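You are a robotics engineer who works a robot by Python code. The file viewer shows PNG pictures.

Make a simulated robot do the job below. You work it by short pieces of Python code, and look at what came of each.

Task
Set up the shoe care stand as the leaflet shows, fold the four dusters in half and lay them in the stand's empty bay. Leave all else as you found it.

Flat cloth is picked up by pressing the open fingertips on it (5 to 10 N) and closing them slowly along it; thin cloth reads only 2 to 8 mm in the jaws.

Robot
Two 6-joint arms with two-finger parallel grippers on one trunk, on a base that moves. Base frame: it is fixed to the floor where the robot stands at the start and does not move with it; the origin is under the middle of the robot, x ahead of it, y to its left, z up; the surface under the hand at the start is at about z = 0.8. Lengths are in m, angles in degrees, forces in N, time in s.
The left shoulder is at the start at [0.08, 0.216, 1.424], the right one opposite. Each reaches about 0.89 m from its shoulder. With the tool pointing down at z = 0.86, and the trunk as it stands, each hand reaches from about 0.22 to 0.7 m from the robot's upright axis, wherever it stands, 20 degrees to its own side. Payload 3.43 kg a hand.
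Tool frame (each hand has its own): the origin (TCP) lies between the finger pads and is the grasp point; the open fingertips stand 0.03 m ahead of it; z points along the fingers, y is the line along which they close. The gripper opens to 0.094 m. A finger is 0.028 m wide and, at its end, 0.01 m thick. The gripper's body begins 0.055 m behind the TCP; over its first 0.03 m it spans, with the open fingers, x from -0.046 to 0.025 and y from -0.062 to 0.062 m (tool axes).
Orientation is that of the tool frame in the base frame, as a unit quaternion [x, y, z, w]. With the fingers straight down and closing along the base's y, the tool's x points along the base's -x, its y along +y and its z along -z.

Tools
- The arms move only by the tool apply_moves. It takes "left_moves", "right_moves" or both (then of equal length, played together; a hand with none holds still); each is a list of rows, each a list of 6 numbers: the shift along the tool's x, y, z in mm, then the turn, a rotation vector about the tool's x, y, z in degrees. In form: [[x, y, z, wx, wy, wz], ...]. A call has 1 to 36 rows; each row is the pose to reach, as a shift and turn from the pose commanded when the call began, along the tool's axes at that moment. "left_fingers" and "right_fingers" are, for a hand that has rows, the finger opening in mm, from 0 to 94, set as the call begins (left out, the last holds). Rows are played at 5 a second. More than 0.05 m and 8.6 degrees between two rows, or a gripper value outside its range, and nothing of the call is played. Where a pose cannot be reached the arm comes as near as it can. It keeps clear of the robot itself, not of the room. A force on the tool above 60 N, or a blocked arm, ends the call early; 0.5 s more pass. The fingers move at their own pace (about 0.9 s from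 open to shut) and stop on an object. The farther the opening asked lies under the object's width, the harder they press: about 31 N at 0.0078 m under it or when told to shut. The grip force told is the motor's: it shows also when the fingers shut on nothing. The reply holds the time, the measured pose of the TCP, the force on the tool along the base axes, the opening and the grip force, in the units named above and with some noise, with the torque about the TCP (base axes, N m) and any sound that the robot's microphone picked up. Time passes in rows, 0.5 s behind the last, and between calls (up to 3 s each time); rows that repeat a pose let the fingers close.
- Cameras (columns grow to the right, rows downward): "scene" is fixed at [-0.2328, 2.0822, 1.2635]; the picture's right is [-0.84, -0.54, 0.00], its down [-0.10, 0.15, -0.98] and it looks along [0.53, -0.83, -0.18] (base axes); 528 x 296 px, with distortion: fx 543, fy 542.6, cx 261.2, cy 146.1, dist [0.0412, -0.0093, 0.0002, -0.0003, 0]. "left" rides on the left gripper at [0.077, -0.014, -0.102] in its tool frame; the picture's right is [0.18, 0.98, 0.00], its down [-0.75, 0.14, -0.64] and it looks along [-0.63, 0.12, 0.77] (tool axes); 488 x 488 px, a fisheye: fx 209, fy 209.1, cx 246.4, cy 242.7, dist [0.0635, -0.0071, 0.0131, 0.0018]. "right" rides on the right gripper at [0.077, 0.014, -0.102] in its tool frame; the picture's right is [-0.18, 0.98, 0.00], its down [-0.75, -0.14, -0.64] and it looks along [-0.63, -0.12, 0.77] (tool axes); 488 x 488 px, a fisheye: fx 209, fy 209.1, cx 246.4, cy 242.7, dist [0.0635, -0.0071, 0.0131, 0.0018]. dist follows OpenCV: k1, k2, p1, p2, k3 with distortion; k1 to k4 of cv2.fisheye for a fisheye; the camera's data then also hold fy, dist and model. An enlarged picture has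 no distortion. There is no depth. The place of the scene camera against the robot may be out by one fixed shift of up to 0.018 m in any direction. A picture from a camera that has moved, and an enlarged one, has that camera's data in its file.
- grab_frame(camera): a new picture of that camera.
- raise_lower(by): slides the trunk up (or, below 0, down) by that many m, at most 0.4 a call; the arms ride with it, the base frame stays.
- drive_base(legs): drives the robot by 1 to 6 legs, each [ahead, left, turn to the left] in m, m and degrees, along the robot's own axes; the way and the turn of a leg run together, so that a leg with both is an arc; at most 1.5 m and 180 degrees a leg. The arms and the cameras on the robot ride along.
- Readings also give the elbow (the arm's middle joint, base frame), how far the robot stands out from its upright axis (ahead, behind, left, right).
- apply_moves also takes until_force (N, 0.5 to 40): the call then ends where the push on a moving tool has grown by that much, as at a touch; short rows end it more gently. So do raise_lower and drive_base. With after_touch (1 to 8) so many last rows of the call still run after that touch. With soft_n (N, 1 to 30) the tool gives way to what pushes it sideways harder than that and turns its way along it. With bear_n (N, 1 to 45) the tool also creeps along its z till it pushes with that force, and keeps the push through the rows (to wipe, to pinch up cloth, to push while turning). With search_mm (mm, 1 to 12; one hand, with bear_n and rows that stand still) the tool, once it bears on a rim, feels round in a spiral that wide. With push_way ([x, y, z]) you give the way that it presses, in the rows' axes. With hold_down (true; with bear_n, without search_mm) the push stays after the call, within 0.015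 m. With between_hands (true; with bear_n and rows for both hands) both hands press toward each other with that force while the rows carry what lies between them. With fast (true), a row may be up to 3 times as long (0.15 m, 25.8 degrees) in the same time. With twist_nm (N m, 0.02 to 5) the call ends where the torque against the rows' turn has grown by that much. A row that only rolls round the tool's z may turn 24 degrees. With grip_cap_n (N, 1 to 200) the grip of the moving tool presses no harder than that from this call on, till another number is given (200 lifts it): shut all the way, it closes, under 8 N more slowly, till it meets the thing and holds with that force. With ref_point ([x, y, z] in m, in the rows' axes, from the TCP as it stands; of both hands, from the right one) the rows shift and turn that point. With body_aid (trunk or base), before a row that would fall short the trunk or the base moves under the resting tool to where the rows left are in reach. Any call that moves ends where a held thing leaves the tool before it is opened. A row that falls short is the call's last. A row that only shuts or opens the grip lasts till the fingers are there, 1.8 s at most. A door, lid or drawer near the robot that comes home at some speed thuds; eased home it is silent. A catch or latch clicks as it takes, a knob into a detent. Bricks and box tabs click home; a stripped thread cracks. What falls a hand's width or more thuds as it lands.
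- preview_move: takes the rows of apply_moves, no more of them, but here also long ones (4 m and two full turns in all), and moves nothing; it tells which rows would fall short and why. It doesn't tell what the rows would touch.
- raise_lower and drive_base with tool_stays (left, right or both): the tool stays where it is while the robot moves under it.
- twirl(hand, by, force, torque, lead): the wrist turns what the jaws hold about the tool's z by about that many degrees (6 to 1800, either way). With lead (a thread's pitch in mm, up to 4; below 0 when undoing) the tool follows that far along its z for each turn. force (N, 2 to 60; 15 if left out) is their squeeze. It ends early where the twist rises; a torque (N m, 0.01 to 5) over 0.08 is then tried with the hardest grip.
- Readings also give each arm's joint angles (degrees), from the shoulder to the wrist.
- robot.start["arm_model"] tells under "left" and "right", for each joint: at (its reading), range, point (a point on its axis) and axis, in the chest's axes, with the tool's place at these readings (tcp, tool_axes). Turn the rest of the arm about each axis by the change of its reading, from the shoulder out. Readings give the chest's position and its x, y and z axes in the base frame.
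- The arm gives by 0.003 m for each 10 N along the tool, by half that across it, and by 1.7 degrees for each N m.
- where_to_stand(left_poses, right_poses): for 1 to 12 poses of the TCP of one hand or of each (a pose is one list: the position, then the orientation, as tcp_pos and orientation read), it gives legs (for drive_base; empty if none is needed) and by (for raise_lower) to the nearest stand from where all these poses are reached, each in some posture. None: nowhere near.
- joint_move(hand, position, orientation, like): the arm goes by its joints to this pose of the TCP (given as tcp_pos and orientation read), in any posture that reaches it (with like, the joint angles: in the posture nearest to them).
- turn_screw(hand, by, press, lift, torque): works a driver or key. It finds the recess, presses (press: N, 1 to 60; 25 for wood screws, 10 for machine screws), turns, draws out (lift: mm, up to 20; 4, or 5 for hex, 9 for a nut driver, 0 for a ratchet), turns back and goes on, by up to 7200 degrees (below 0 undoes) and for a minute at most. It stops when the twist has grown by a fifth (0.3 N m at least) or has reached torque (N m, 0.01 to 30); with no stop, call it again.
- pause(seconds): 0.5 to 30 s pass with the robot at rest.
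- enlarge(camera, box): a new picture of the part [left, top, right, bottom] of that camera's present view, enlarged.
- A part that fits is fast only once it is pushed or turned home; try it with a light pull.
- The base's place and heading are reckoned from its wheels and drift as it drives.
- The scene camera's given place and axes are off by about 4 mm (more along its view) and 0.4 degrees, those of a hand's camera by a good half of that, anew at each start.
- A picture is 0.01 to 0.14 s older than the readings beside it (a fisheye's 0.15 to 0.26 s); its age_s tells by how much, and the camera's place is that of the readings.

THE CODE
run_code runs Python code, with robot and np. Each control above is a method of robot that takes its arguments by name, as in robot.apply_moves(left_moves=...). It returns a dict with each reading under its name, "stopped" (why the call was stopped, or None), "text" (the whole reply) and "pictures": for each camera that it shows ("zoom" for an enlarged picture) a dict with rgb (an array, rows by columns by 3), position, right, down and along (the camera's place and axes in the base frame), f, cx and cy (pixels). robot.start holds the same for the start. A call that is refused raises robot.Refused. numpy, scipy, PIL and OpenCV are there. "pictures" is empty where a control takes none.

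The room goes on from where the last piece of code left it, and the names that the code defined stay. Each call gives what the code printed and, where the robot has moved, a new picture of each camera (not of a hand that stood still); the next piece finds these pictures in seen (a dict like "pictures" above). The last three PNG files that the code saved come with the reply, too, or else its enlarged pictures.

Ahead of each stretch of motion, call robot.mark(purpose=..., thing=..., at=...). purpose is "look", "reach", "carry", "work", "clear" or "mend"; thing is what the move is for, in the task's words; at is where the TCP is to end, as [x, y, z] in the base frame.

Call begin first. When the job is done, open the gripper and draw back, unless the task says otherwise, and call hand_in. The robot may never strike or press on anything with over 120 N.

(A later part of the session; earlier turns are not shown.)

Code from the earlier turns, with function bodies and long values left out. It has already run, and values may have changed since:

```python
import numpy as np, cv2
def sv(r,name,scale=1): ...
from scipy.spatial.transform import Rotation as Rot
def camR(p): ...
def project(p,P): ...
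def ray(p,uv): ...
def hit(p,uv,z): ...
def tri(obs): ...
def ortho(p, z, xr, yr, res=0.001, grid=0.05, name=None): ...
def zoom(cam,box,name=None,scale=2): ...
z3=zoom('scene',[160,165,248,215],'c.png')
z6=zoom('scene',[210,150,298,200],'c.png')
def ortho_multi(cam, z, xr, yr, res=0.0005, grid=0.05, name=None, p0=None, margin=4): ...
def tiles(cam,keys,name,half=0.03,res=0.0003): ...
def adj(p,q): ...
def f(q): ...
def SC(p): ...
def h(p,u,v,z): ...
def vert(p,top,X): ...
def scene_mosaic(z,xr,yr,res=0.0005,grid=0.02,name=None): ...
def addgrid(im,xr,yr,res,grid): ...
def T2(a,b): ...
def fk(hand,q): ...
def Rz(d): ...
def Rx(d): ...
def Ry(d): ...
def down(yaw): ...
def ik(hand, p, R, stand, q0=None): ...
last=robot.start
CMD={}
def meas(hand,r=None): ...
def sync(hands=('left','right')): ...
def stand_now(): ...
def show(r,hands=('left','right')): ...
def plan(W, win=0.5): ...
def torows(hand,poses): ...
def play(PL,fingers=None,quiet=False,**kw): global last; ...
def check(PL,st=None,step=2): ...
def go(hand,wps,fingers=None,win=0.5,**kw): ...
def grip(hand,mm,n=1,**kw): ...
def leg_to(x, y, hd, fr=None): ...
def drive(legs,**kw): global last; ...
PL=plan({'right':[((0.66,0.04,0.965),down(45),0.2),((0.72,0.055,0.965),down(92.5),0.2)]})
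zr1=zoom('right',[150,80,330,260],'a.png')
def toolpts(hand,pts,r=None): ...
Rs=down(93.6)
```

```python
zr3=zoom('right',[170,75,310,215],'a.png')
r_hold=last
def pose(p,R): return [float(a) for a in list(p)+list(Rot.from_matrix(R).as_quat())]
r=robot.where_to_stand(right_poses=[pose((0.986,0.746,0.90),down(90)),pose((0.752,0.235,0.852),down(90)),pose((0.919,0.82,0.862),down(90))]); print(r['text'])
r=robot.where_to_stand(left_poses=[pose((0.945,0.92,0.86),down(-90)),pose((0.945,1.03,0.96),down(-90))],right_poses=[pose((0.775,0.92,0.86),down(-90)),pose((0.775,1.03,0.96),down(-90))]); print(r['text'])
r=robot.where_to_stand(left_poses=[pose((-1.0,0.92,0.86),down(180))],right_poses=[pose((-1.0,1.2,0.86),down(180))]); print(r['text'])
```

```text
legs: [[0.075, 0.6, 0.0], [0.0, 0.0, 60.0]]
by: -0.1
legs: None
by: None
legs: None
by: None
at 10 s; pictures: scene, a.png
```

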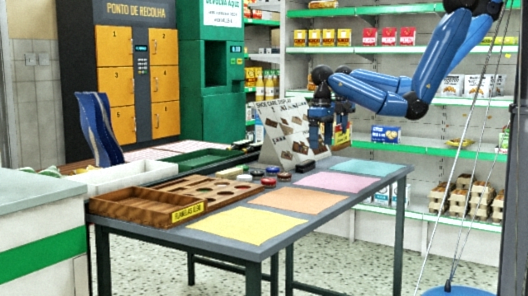

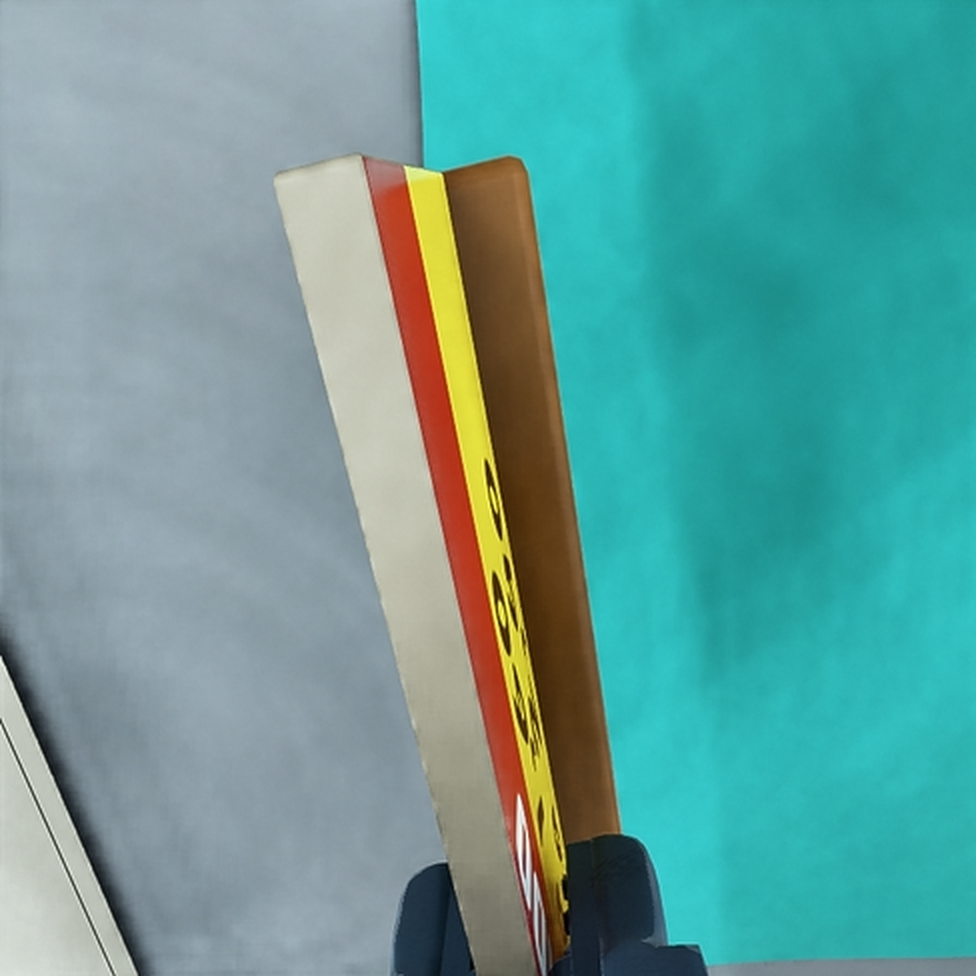

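```python
drive([[0.02,0.28,0],[0.06,0.22,18]])
```

```text
t=14.1 stopped=None base=[0.174, 0.4929, 17.7] chest=[0.173 0.496 1.424]
 left p=[0.4581 1.0662 0.9756] ypr=[17.7  0.  -0.1] F=[-0.8, 0.8, 1.3] open=0.0941 grip=0.2 q=[33.5, 15.6, 0.0, 98.7, 0.0, -114.4, -33.5]
 right p=[0.6784 0.719  0.9652] ypr=[ 1.111e+02  1.000e-01 -1.000e-01] F=[1.7, -0.2, -1.2] open=0.0099 grip=30.8 q=[-30.4, 32.6, 0.0, 70.0, 0.0, -102.5, -63.1]
at 14 s; pictures: scene, right, left
```

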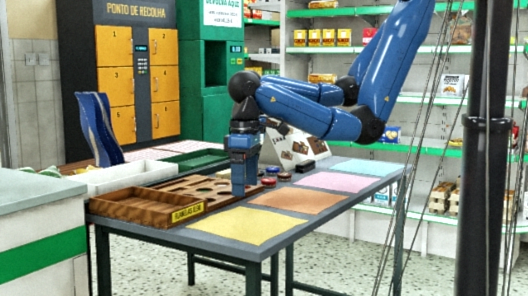

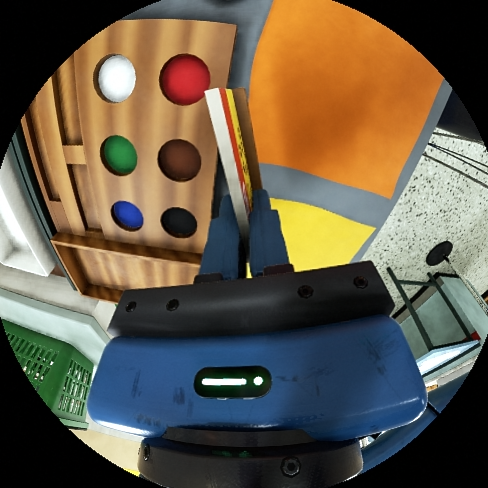

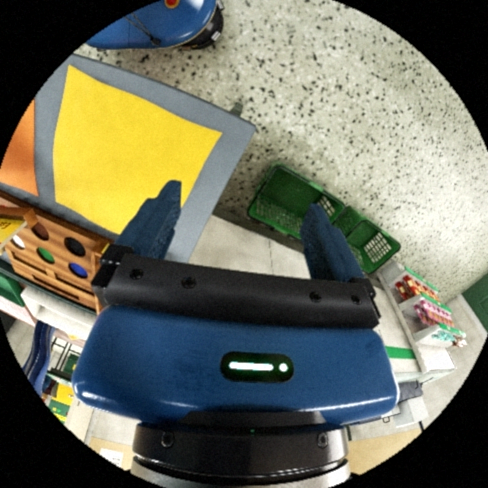

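```python
L2=seen['left']; R2=seen['right']
zb=zoom('left',[200,90,460,330],'a.png')
_=ortho(L2,0.0,(-0.6,1.4),(0.4,2.8),0.0025,0.1,'b.png')
zr4,_=ortho_multi('right',0.82,(0.68,1.04),(0.56,1.08),0.0005,0.02,'c.png',R2)
```

```text
at 14 s; pictures: a.png, b.png, c.png
```

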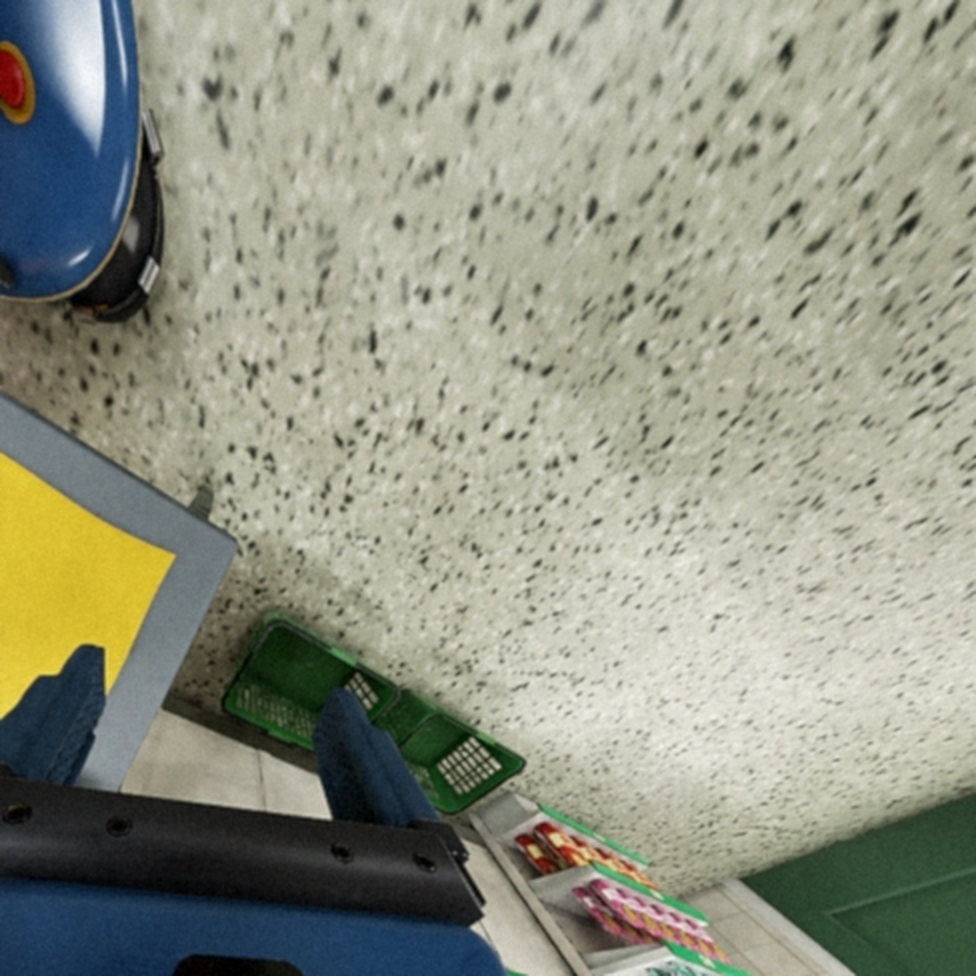

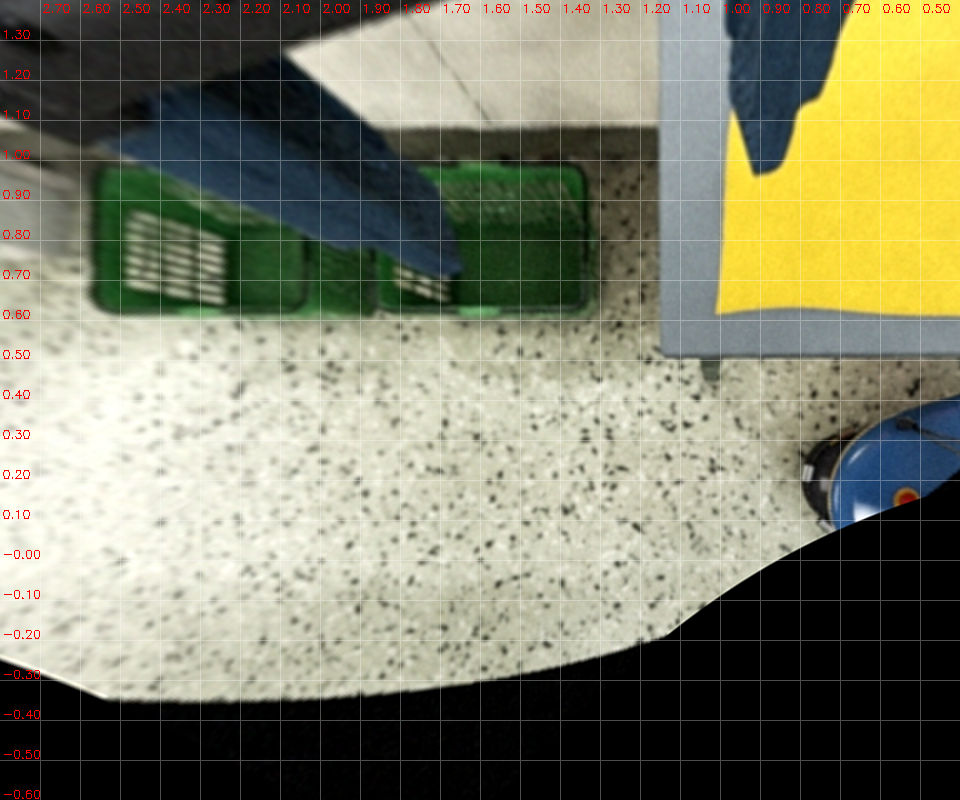

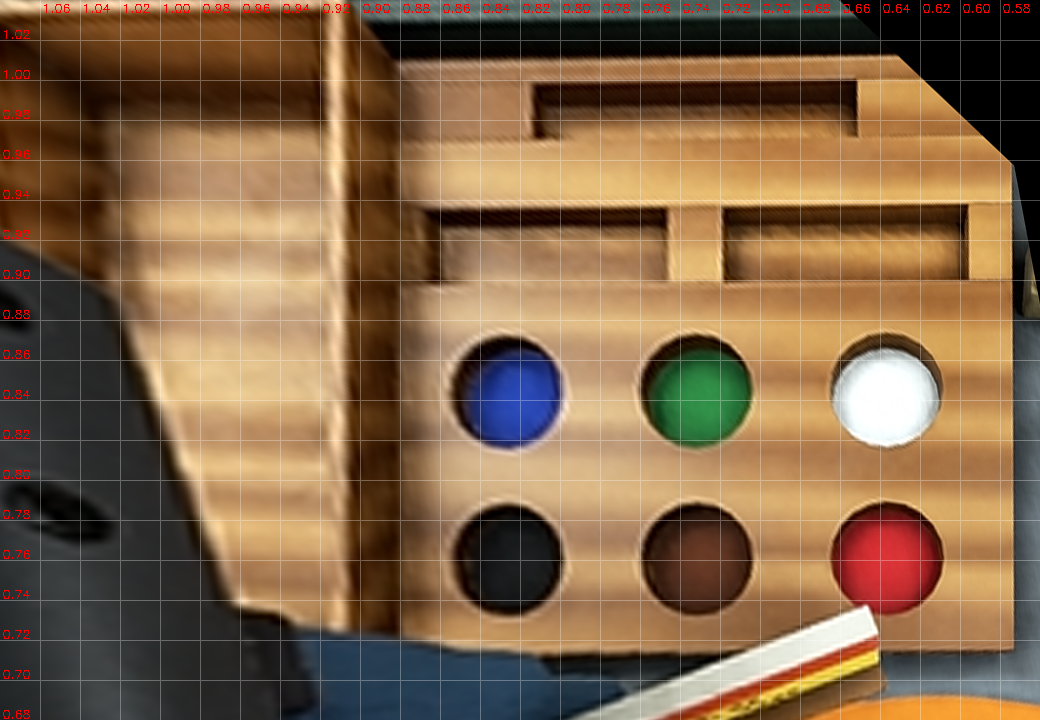

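```python
def arc(x,y,hd,fr=None):
    b=fr if fr is not None else last['robot x, y, heading']
    d=Rz(-b[2])[:2,:2]@np.array([x-b[0],y-b[1]]); th=hd-b[2]; t=np.radians(th)
    k=1 if abs(t)<1e-6 else np.sin(t/2)/(t/2)
    a=Rz(-th/2)[:2,:2]@d/k
    return [a[0],a[1],th]
print(arc(0.24,0.69,38))
drive([arc(0.24,0.69,38)],tool_stays='right')
PL=plan({'right':[((0.95,0.735,0.95),down(92),0.2),((0.985,0.733,0.935),down(90.3),0.1)]})
check(PL)
```

```text
[np.float64(0.1512220949391932), np.float64(0.14419116568298115), 20.3]
t=17.2 stopped=None base=[0.214, 0.5957, 29.1] chest=[0.217 0.596 1.424]
 left p=[0.3846 1.2111 0.9767] ypr=[29.  0.  0.] F=[1.6, 1.8, 0.0] open=0.0941 grip=0.2 q=[33.5, 15.6, 0.0, 98.7, 0.0, -114.4, -33.5]
 right p=[0.6771 0.7165 0.9654] ypr=[111.3   0.    0. ] F=[0.8, 2.1, -1.1] open=0.0099 grip=31.2 q=[-14.5, 8.5, 0.0, 106.3, 0.0, -114.9, -67.9]
  ! cut short: leg 1
check right 12 rows; worst 23.1 qmin [ -14.    9.    0.   12.   -0. -114.  -69.] qmax [  3.  61.   0. 105.  -0. -67. -64.] elbow zmin 1.07
at 17 s; pictures: scene, left
```

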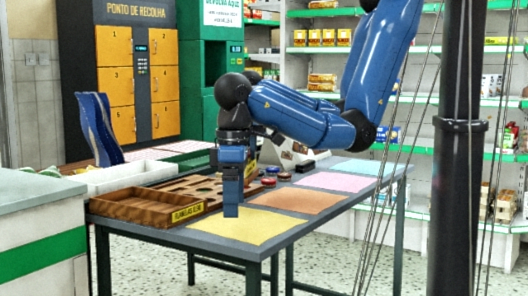

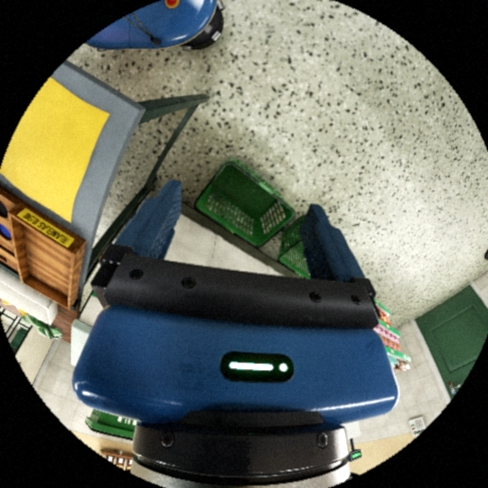

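```python
PL=plan({'right':[((0.90,0.733,0.95),down(90.3),0.2)]}); check(PL); play(PL)
drive([arc(0.24,0.69,38)],tool_stays='right')
PL=plan({'right':[((0.985,0.733,0.935),down(90.3),0.15)]}); check(PL); play(PL)
```

```text
check right 9 rows; worst 0.0 qmin [ -14.    9.    0.   52.   -0. -114.  -68.] qmax [ -0.  41.   0. 105.  -0. -93. -61.] elbow zmin 1.07
t=19.4 stopped=None base=[0.214, 0.5957, 29.1] chest=[0.216 0.596 1.424]
 right p=[0.8992 0.7326 0.9504] ypr=[90.2 -0.3 -0. ] F=[0.5, 0.2, -0.9] open=0.0099 grip=30.8 q=[-0.4, 40.6, 0.0, 53.0, 0.2, -93.4, -60.8]
  ! right joints allow a turn about the tool's z of: [230.0, -110.0]
t=22.1 stopped=None base=[0.2415, 0.686, 37.8] chest=[0.243 0.687 1.424]
 left p=[0.3134 1.3212 0.977 ] ypr=[37.8  0.   0. ] F=[1.7, 1.5, 1.8] open=0.0941 grip=0.1 q=[33.5, 15.6, 0.0, 98.7, 0.0, -114.4, -33.5]
 right p=[0.8996 0.7301 0.9497] ypr=[90.3  0.  -0.2] F=[1.1, 0.7, -1.7] open=0.0099 grip=30.6 q=[18.2, 22.7, 0.0, 83.2, -0.1, -105.8, -70.7]
check right 6 rows; worst 0.0 qmin [  18.   24.    0.   55.   -0. -105.  -73.] qmax [ 21.  38.   0.  82.  -0. -93. -71.] elbow zmin 1.11
t=23.7 stopped=None base=[0.2415, 0.6861, 37.8] chest=[0.242 0.688 1.424]
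 right p=[0.985  0.7333 0.9346] ypr=[90.3  0.  -0.2] F=[0.7, 1.0, -2.2] open=0.0099 grip=30.9 q=[20.9, 38.1, 0.0, 54.7, 0.0, -92.7, -73.4]
  ! right joints allow a turn about the tool's z of: [240.0, -90.0]
at 24 s; pictures: scene, right, left
```

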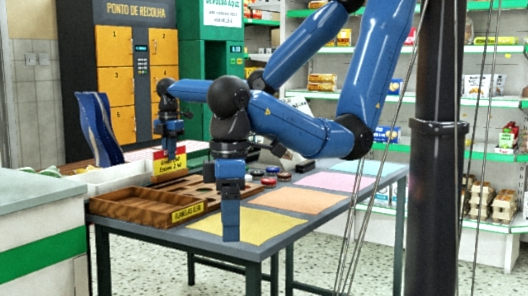

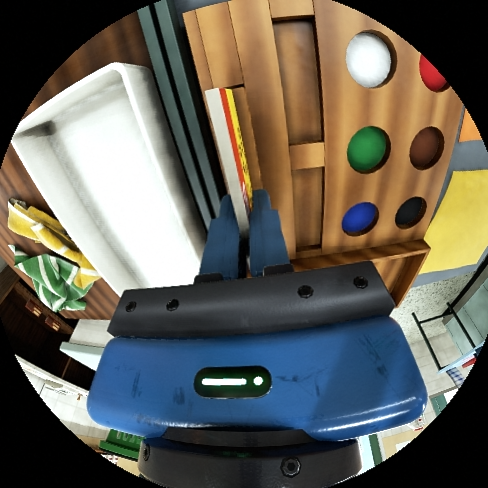

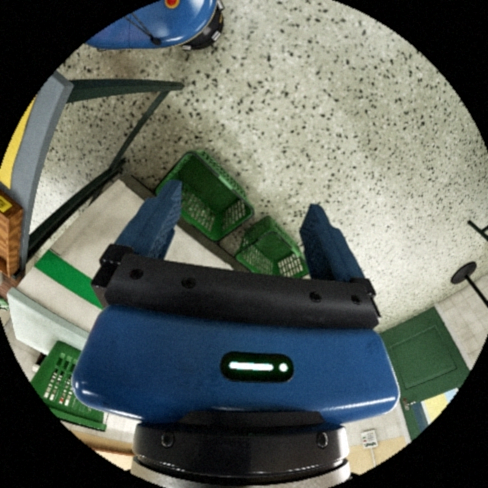

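```python
R3=seen['right']; L3=seen['left']
zr5=zoom('right',[185,60,285,160],'a.png')
zr6=zoom('right',[170,0,460,290])
_=ortho(zr6,0.82,(0.72,1.04),(0.56,0.92),0.0004,0.02,'b.png')
_=ortho(zr5,0.82,(0.94,1.03),(0.62,0.74),0.00015,0.01,'c.png')
# sign's features in the world
pT,RT=meas('right')
zc_top=pT[2]+0.0075; zf_top=pT[2]-0.0725
```

```text
at 24 s; pictures: a.png, b.png, c.png
```

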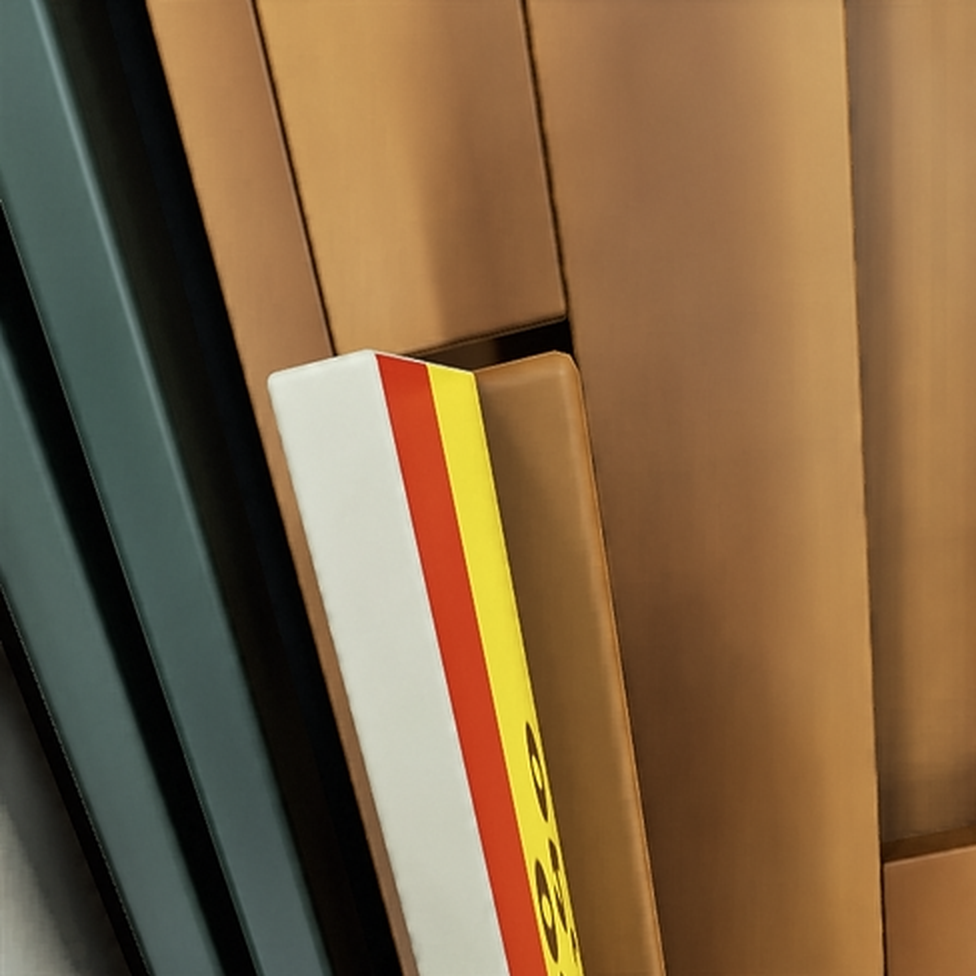

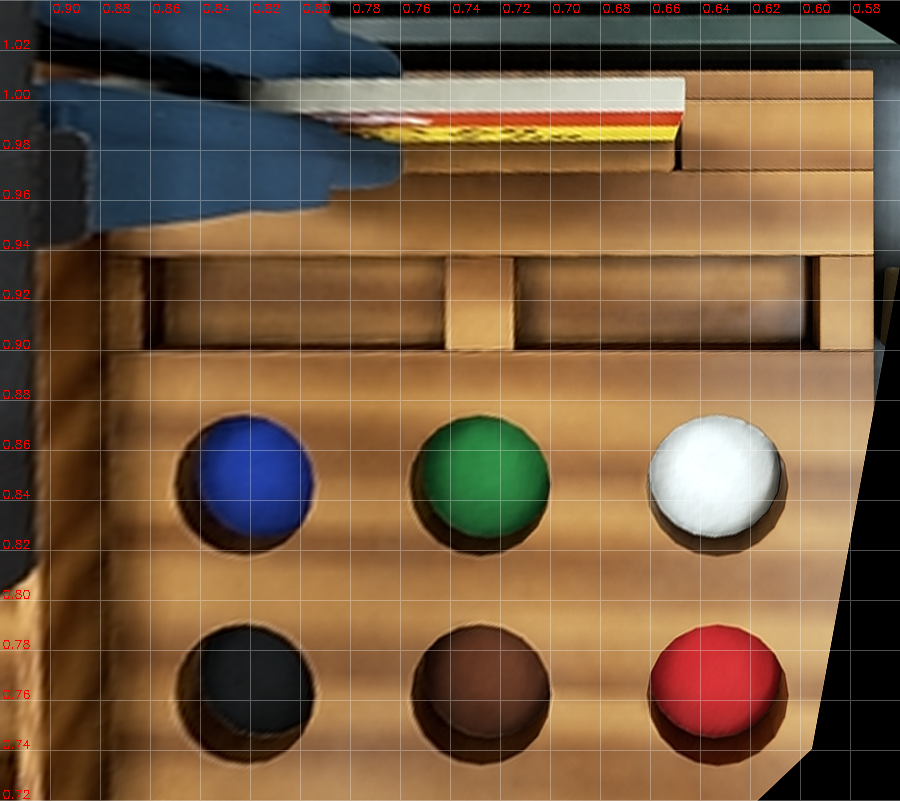

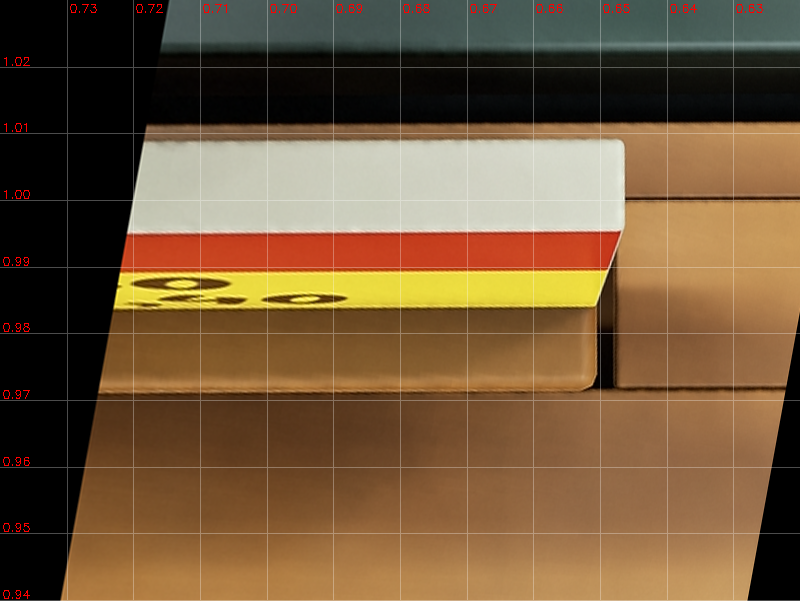

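```python
Rs=down(90.4)
tgt=CMD['right'][0]+np.array([0.0014,-0.0027,0])
go('right',[((tgt[0],tgt[1],0.922),Rs,0.05),((tgt[0],tgt[1],0.899),Rs,0.025)],until_force=6,win=0.3)
```

```text
t=25.5 stopped=stopped in row 6 (right hand): the force on the tool changed by as much as was asked; the commanded pose now lies on the row's line, as far along as the tool got base=[0.2415, 0.6861, 37.8] chest=[0.243 0.688 1.423]
 right p=[0.9872 0.7308 0.9138] ypr=[90.3  0.   0. ] F=[1.5, 0.2, -1.5] open=0.0099 grip=31.2 q=[21.1, 38.9, 0.0, 49.6, -0.1, -88.4, -73.6]
  ! right joints allow a turn about the tool's z of: [240.0, -90.0]
  ! stopped in row 6 (right hand): the force on the tool changed by as much as was asked; the commanded pose now lies on the row's line, as far along as the tool got
at 26 s; pictures: scene, right
```

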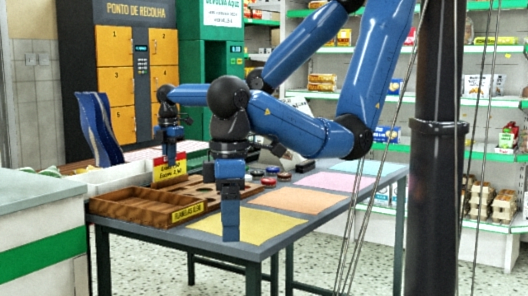

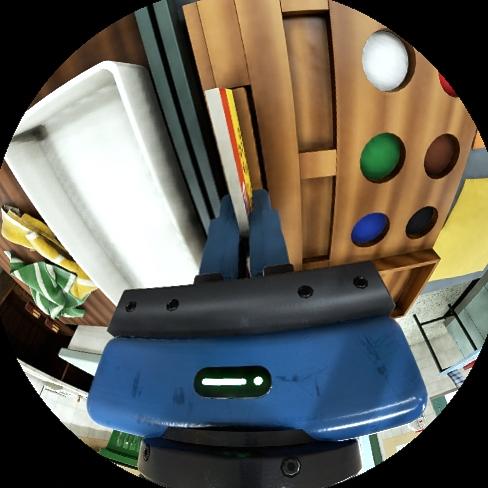

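```python
zr7=zoom('right',[190,65,280,155],'a.png')
_=ortho(zr7,0.82,(0.94,1.03),(0.62,0.74),0.00015,0.01,'b.png')
zs3=zoom('scene',[135,145,223,195],'c.png')
print(last['text'])
```

```text
time: 25.5
left_tcp_pos: [0.3136, 1.3217, 0.9765]
left_orientation: [-0.324, 0.946, 0.0, 0.0]
left_contact_force: [1.0, 1.1, 1.3]
left_torque: [-0.15, 0.07, -0.01]
left_opening: 0.0941
left_gripper_force: 0.0
left_joint angles: [33.5, 15.6, 0.0, 98.8, 0.0, -114.4, -33.5]
left_elbow: [0.216, 1.033, 1.085]
right_tcp_pos: [0.9872, 0.7308, 0.9138]
right_orientation: [0.709, -0.705, 0.0, 0.0]
right_contact_force: [1.5, 0.2, -1.5]
right_torque: [0.06, 0.34, 0.14]
right_opening: 0.0099
right_gripper_force: 31.2
right_joint angles: [21.1, 38.9, 0.0, 49.6, -0.1, -88.4, -73.6]
right_elbow: [0.683, 0.64, 1.165]
right joints allow a turn about the tool's z of: [240.0, -90.0]
trunk travel left (down, up): [-0.755, 0.085]
robot x, y, heading: [0.2415, 0.6861, 37.8]
stands out: [0.67, 0.39, 0.52, 0.5]
chest position: [0.243, 0.6877, 1.4234]
chest axes: [[0.7898, 0.6134, -0.0005], [-0.6134, 0.7898, 0.0002], [0.0006, 0.0001, 1.0]]
stopped in row 6 (right hand): the force on the tool changed by as much as was asked; the commanded pose now lies on the row's line, as far along as the tool got
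at 26 s; pictures: a.png, b.png, c.png
```

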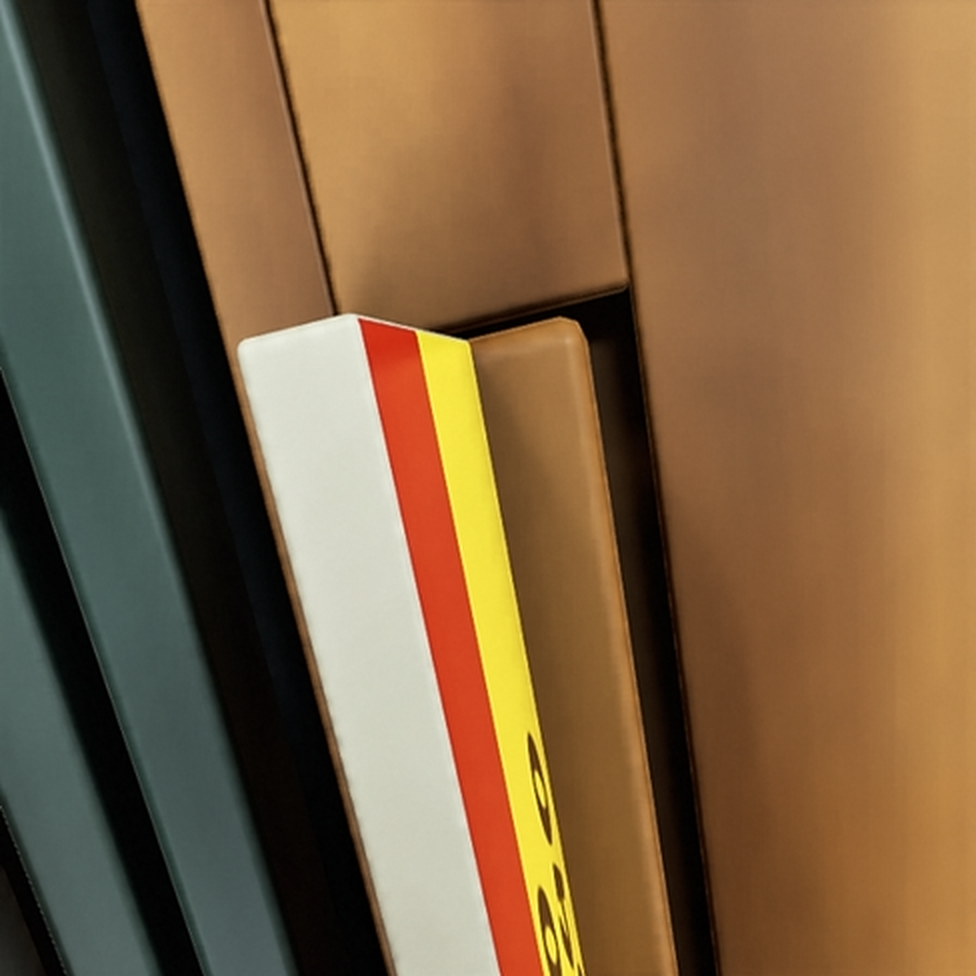

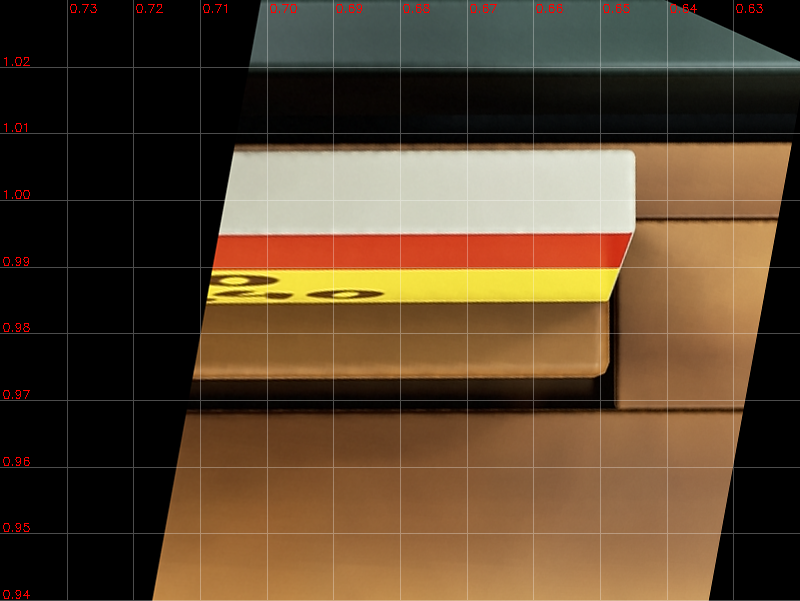

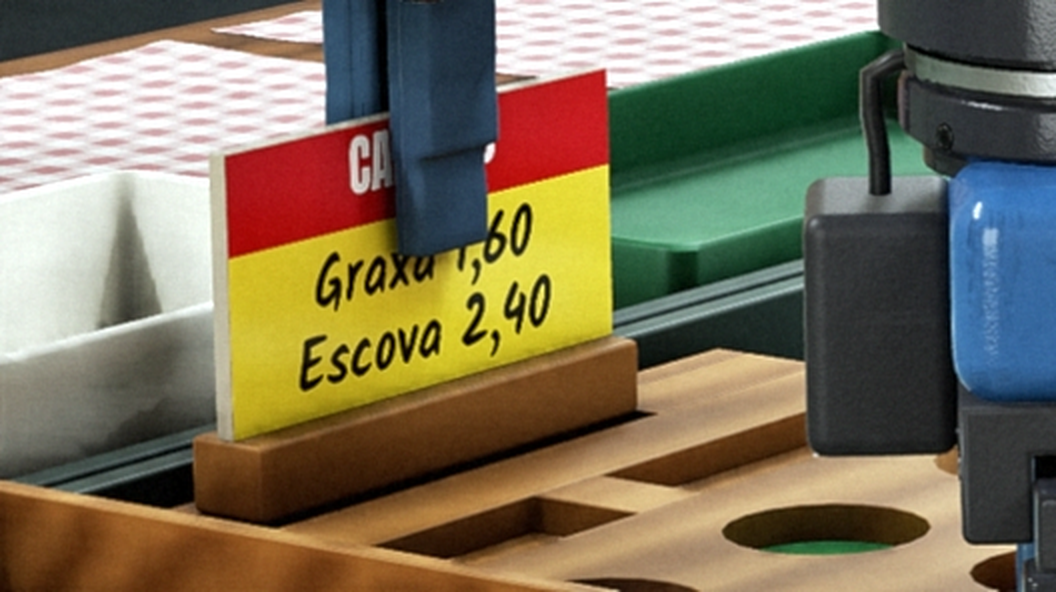

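```python
print(h(z3,420,112,0.82),h(zs3,718,348,0.82))
print(h(z3,531,293,0.82),h(zs3,827,530,0.82))
r=robot.grab_frame(camera='right'); print(r['text']); p=r['pictures']['right']; print(p['age_s'],p['position'],zr7['position'],zr7['age_s'],zr5['position'],zr5['age_s'],R3['position'])
zr8=zoom('right',[170,0,470,290])
_=ortho(zr8,0.82,(0.72,1.04),(0.56,0.92),0.0004,0.02,'b.png')
```

```text
[1.0128 0.5912 0.82  ] [1.0127 0.5899 0.82  ]
[0.8457 0.7455 0.82  ] [0.8453 0.7455 0.82  ]
taken
0.238 [0.9728 0.6541 1.0156] [0.9728 0.6541 1.0156] 0.238 [0.9707 0.6566 1.0363] 0.237 [0.9707 0.6566 1.0363]
at 26 s; pictures: b.png
```

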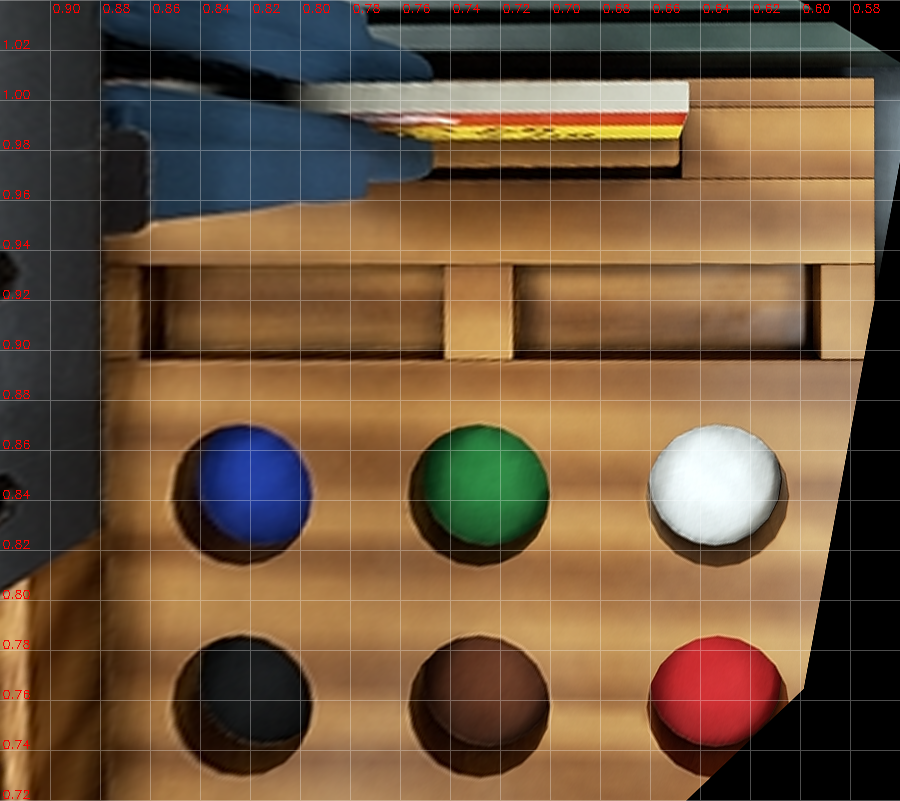

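```python
p=CMD['right'][0]+np.array([-0.0034,-0.0004,0])
go('right',[((p[0],p[1],0.915),Rs,0.015),((p[0],p[1],0.899),Rs,0.02)],until_force=6,win=0.2)
```

```text
t=27.6 stopped=stopped in row 7 (right hand): the force on the tool changed by as much as was asked; the commanded pose now lies on the row's line, as far along as the tool got base=[0.2415, 0.6861, 37.8] chest=[0.242 0.688 1.423]
 right p=[0.9825 0.7304 0.9027] ypr=[90.3  0.2  0. ] F=[0.6, -0.7, 0.1] open=0.0099 grip=30.9 q=[21.1, 38.4, 0.0, 48.5, -0.1, -86.8, -73.5]
  ! right joints allow a turn about the tool's z of: [240.0, -90.0]
  ! stopped in row 7 (right hand): the force on the tool changed by as much as was asked; the commanded pose now lies on the row's line, as far along as the tool got
at 28 s; pictures: scene, right
```

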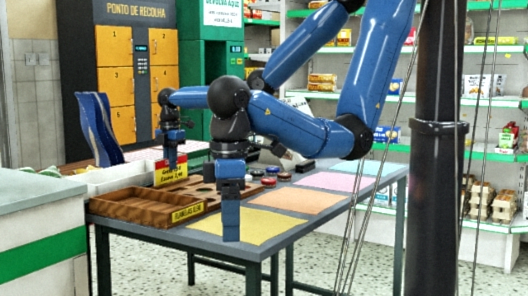

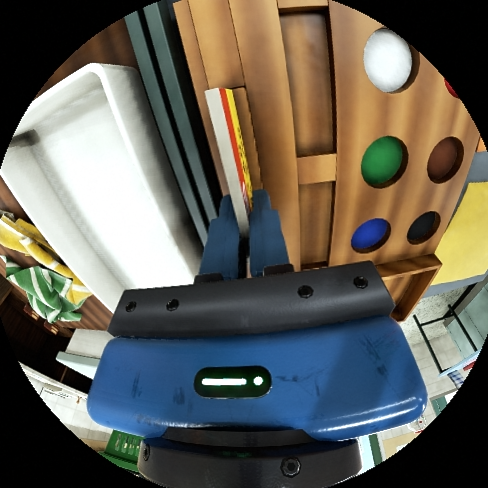

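```python
zr9=zoom('right',[170,0,480,290])
_=ortho(zr9,0.82,(0.72,1.04),(0.56,0.92),0.0004,0.02,'a.png')
OFF=np.array([-0.0035,-0.015,0])
print('beige top corners',[ (h(z6,u,v,0.836)+OFF).round(4) for u,v in [(74,272),(160,278),(397,215),(312,207)]])
def settle(PL,n=1):
    return {k:v+[v[-1]]*n for k,v in PL.items()}
robot.mark(purpose='clear',thing='price sign',at=[0.9825,0.7304,0.955])
p=CMD['right'][0]
grip('right',30,quiet=True)
robot.mark(purpose='reach',thing='beige brush',at=[0.915,0.505,0.852])
PL=plan({'right':[((p[0],p[1],0.962),Rs,0.12),((0.93,0.62,0.962),down(89),0.2),((0.915,0.505,0.90),down(87),0.2)]}); check(PL)
play(settle(PL),{'right':56})
```

```text
beige top corners [array([0.9181, 0.5724, 0.836 ]), array([0.8918, 0.5649, 0.836 ]), array([0.8834, 0.4538, 0.836 ]), array([0.9123, 0.4586, 0.836 ])]
check right 12 rows; worst 0.0 qmin [  21.   20.    0.   50.   -0. -106.  -94.] qmax [ 45.  38.   0.  82.  -0. -88. -74.] elbow zmin 1.10
t=31.1 stopped=None base=[0.2415, 0.6861, 37.8] chest=[0.242 0.688 1.424]
 right p=[0.9158 0.5042 0.8993] ypr=[87.1 -0.3  0. ] F=[0.5, 1.4, -1.1] open=0.0559 grip=0.1 q=[45.4, 20.7, 0.0, 77.2, 0.3, -97.9, -94.5]
  ! right joints allow a turn about the tool's z of: [260.0, -70.0]
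at 31 s; pictures: scene, right, a.png
```

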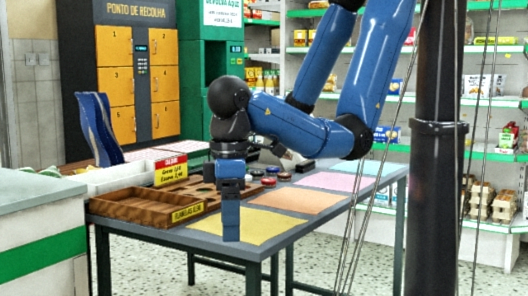

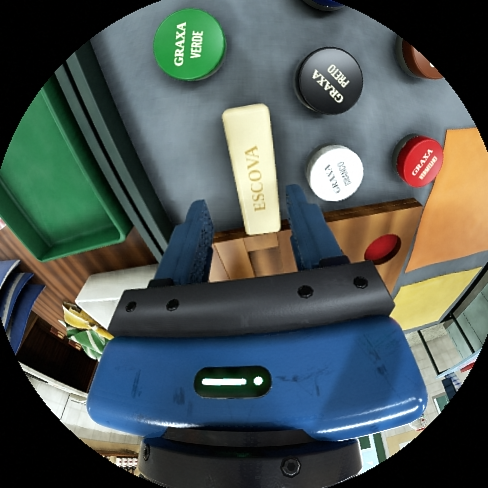

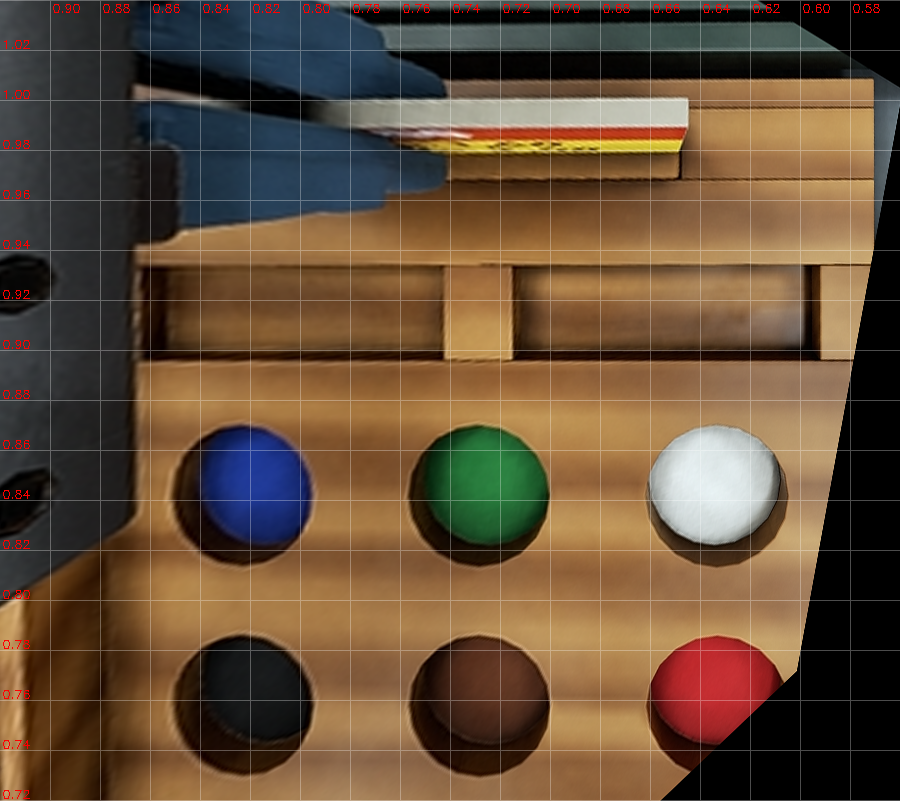

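```python
R4=seen['right']
za=zoom('right',[140,0,460,260])
_=ortho(za,0.836,(0.86,0.96),(0.42,0.60),0.0002,0.01,'a.png')
_=ortho(za,0.826,(0.68,0.98),(0.32,0.60),0.0003,0.02,'b.png')
zs4=zoom('scene',[135,145,223,195],'c.png')
```

```text
at 31 s; pictures: a.png, b.png, c.png
```

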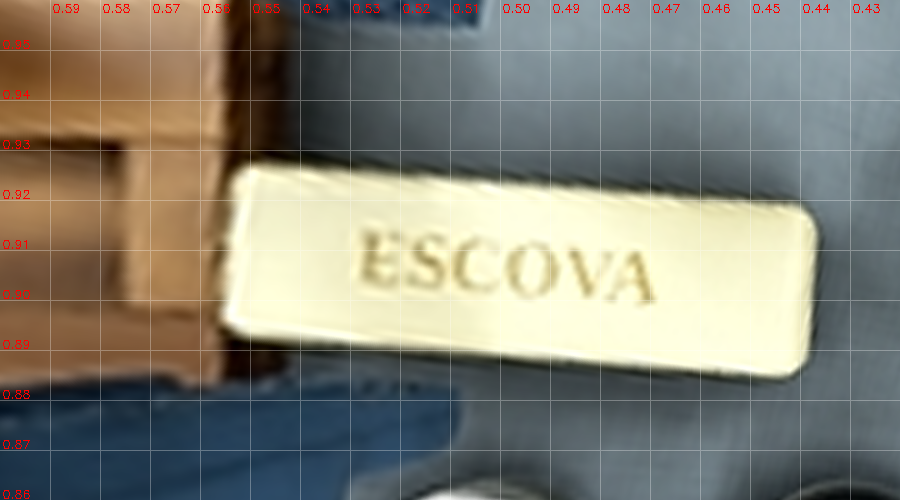

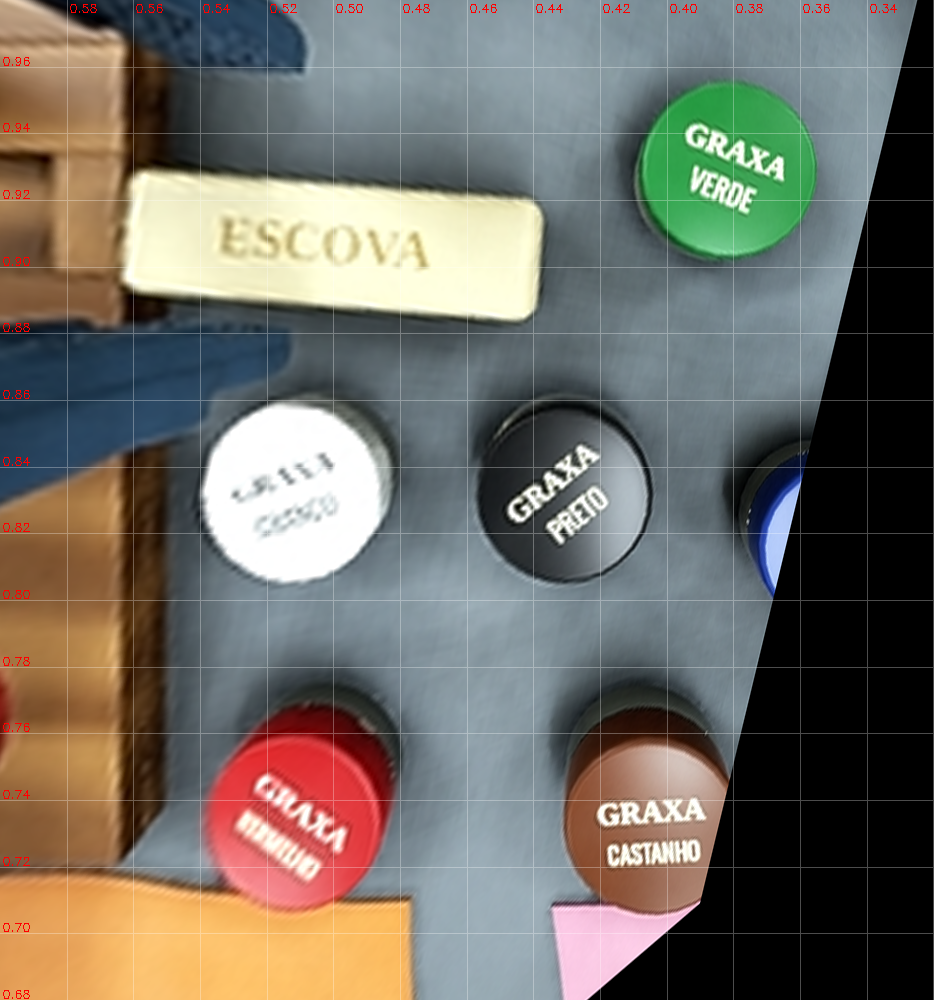

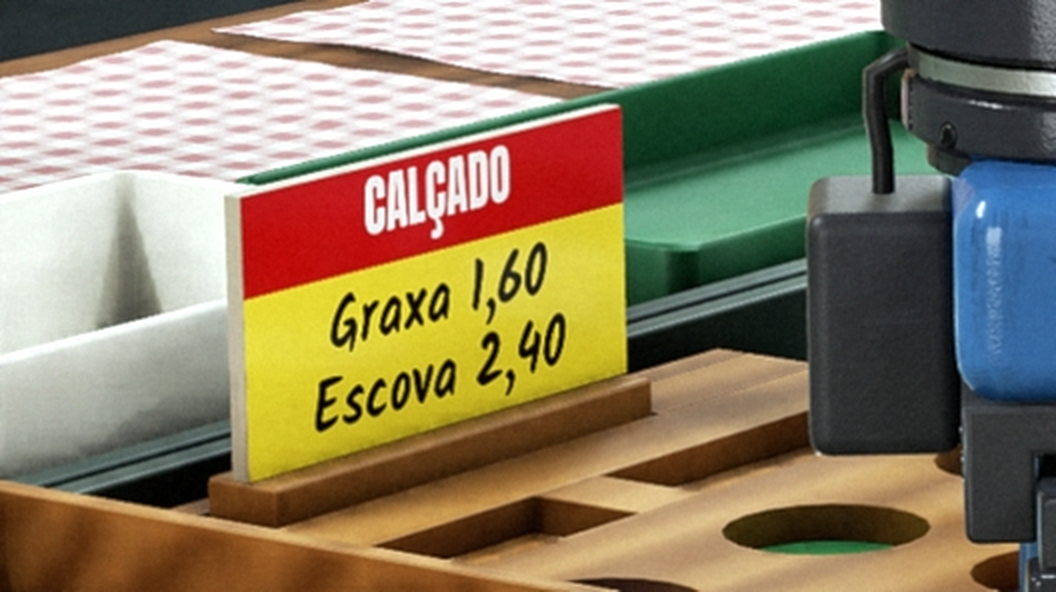

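```python
Rb=down(85.6)
go('right',[((0.9062,0.497,0.875),Rb,0.1),((0.9062,0.497,0.851),Rb,0.06)],fingers=50,quiet=True)
grip('right',0)
robot.mark(purpose='carry',thing='beige brush to its pocket',at=[0.9157,0.6534,0.861])
Rp=down(90.3)
PL=plan({'right':[((0.9062,0.497,0.895),Rb,0.1),((0.9157,0.6534,0.895),Rp,0.18),((0.9157,0.6534,0.879),Rp,0.06)]},win=0.4)
play(settle(PL))
```

```text
FELL SHORT right [0.9062 0.497  0.851 ]
FELL SHORT right [0.9134 0.4971 0.8632]
t=34.0 stopped=None base=[0.2412, 0.686, 37.8] chest=[0.235 0.689 1.424]
 right p=[0.9036 0.497  0.8659] ypr=[86.  0.  0.] F=[-9.0, -0.2, 29.5] open=0.0000 grip=20.2 q=[46.3, 19.8, 0.0, 71.8, 0.0, -91.9, -94.5]
  ! right joints allow a turn about the tool's z of: [260.0, -70.0]
FELL SHORT right [0.9157 0.6534 0.879 ]
t=36.3 stopped=None base=[0.2415, 0.6861, 37.8] chest=[0.242 0.688 1.424]
 right p=[0.92   0.6532 0.8638] ypr=[90.2 -0.   0.2] F=[0.8, -0.1, 1.0] open=0.0000 grip=19.8 q=[27.6, 22.4, 0.0, 68.2, 0.0, -90.7, -79.9]
  ! right joints allow a turn about the tool's z of: [250.0, -90.0]
at 36 s; pictures: scene, right
```

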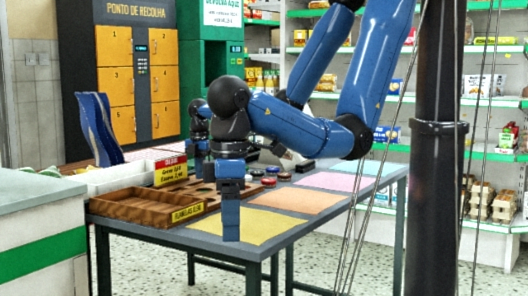

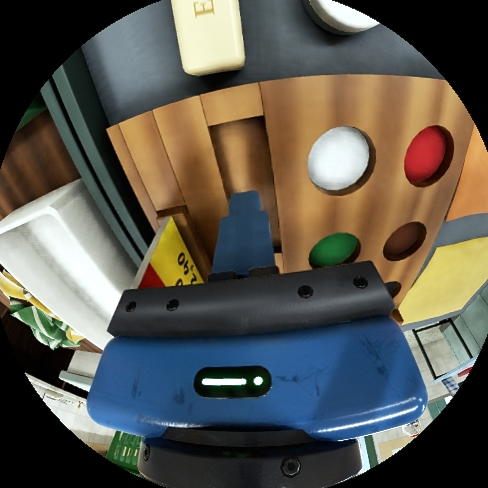

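```python
class Abort(Exception): pass
def play(PL,fingers=None,quiet=False,**kw):
    global last
    hands=list(PL); N=len(PL[hands[0]])
    for s0 in range(0,N,36):
        a={h_+'_moves':torows(h_,PL[h_][s0:s0+36]) for h_ in hands}
        if fingers and s0==0:
            for h_,v in fingers.items(): a[h_+'_fingers']=v
        last=robot.apply_moves(**a,**kw)
        for h_ in hands: CMD[h_]=PL[h_][min(N,s0+36)-1]
        if last['stopped'] or 'bear_n' in kw:
            sync(hands)
            if last['stopped'] and 'until_force' not in kw: show(last,hands); raise Abort('stopped')
        else:
            for h_ in hands:
                if np.linalg.norm(meas(h_)[0]-CMD[h_][0])>0.005: show(last,hands); raise Abort('fell short of %s'%CMD[h_][0].round(4))
        if last['stopped']: break
    if not quiet: show(last,hands)
    return last
za=zoom('right',[120,0,400,200])
_=ortho(za,0.834,(0.80,0.98),(0.44,0.66),0.00025,0.01,'a.png')
zs5=zoom('scene',[200,150,288,200],'b.png')
```

```text
at 36 s; pictures: a.png, b.png
```

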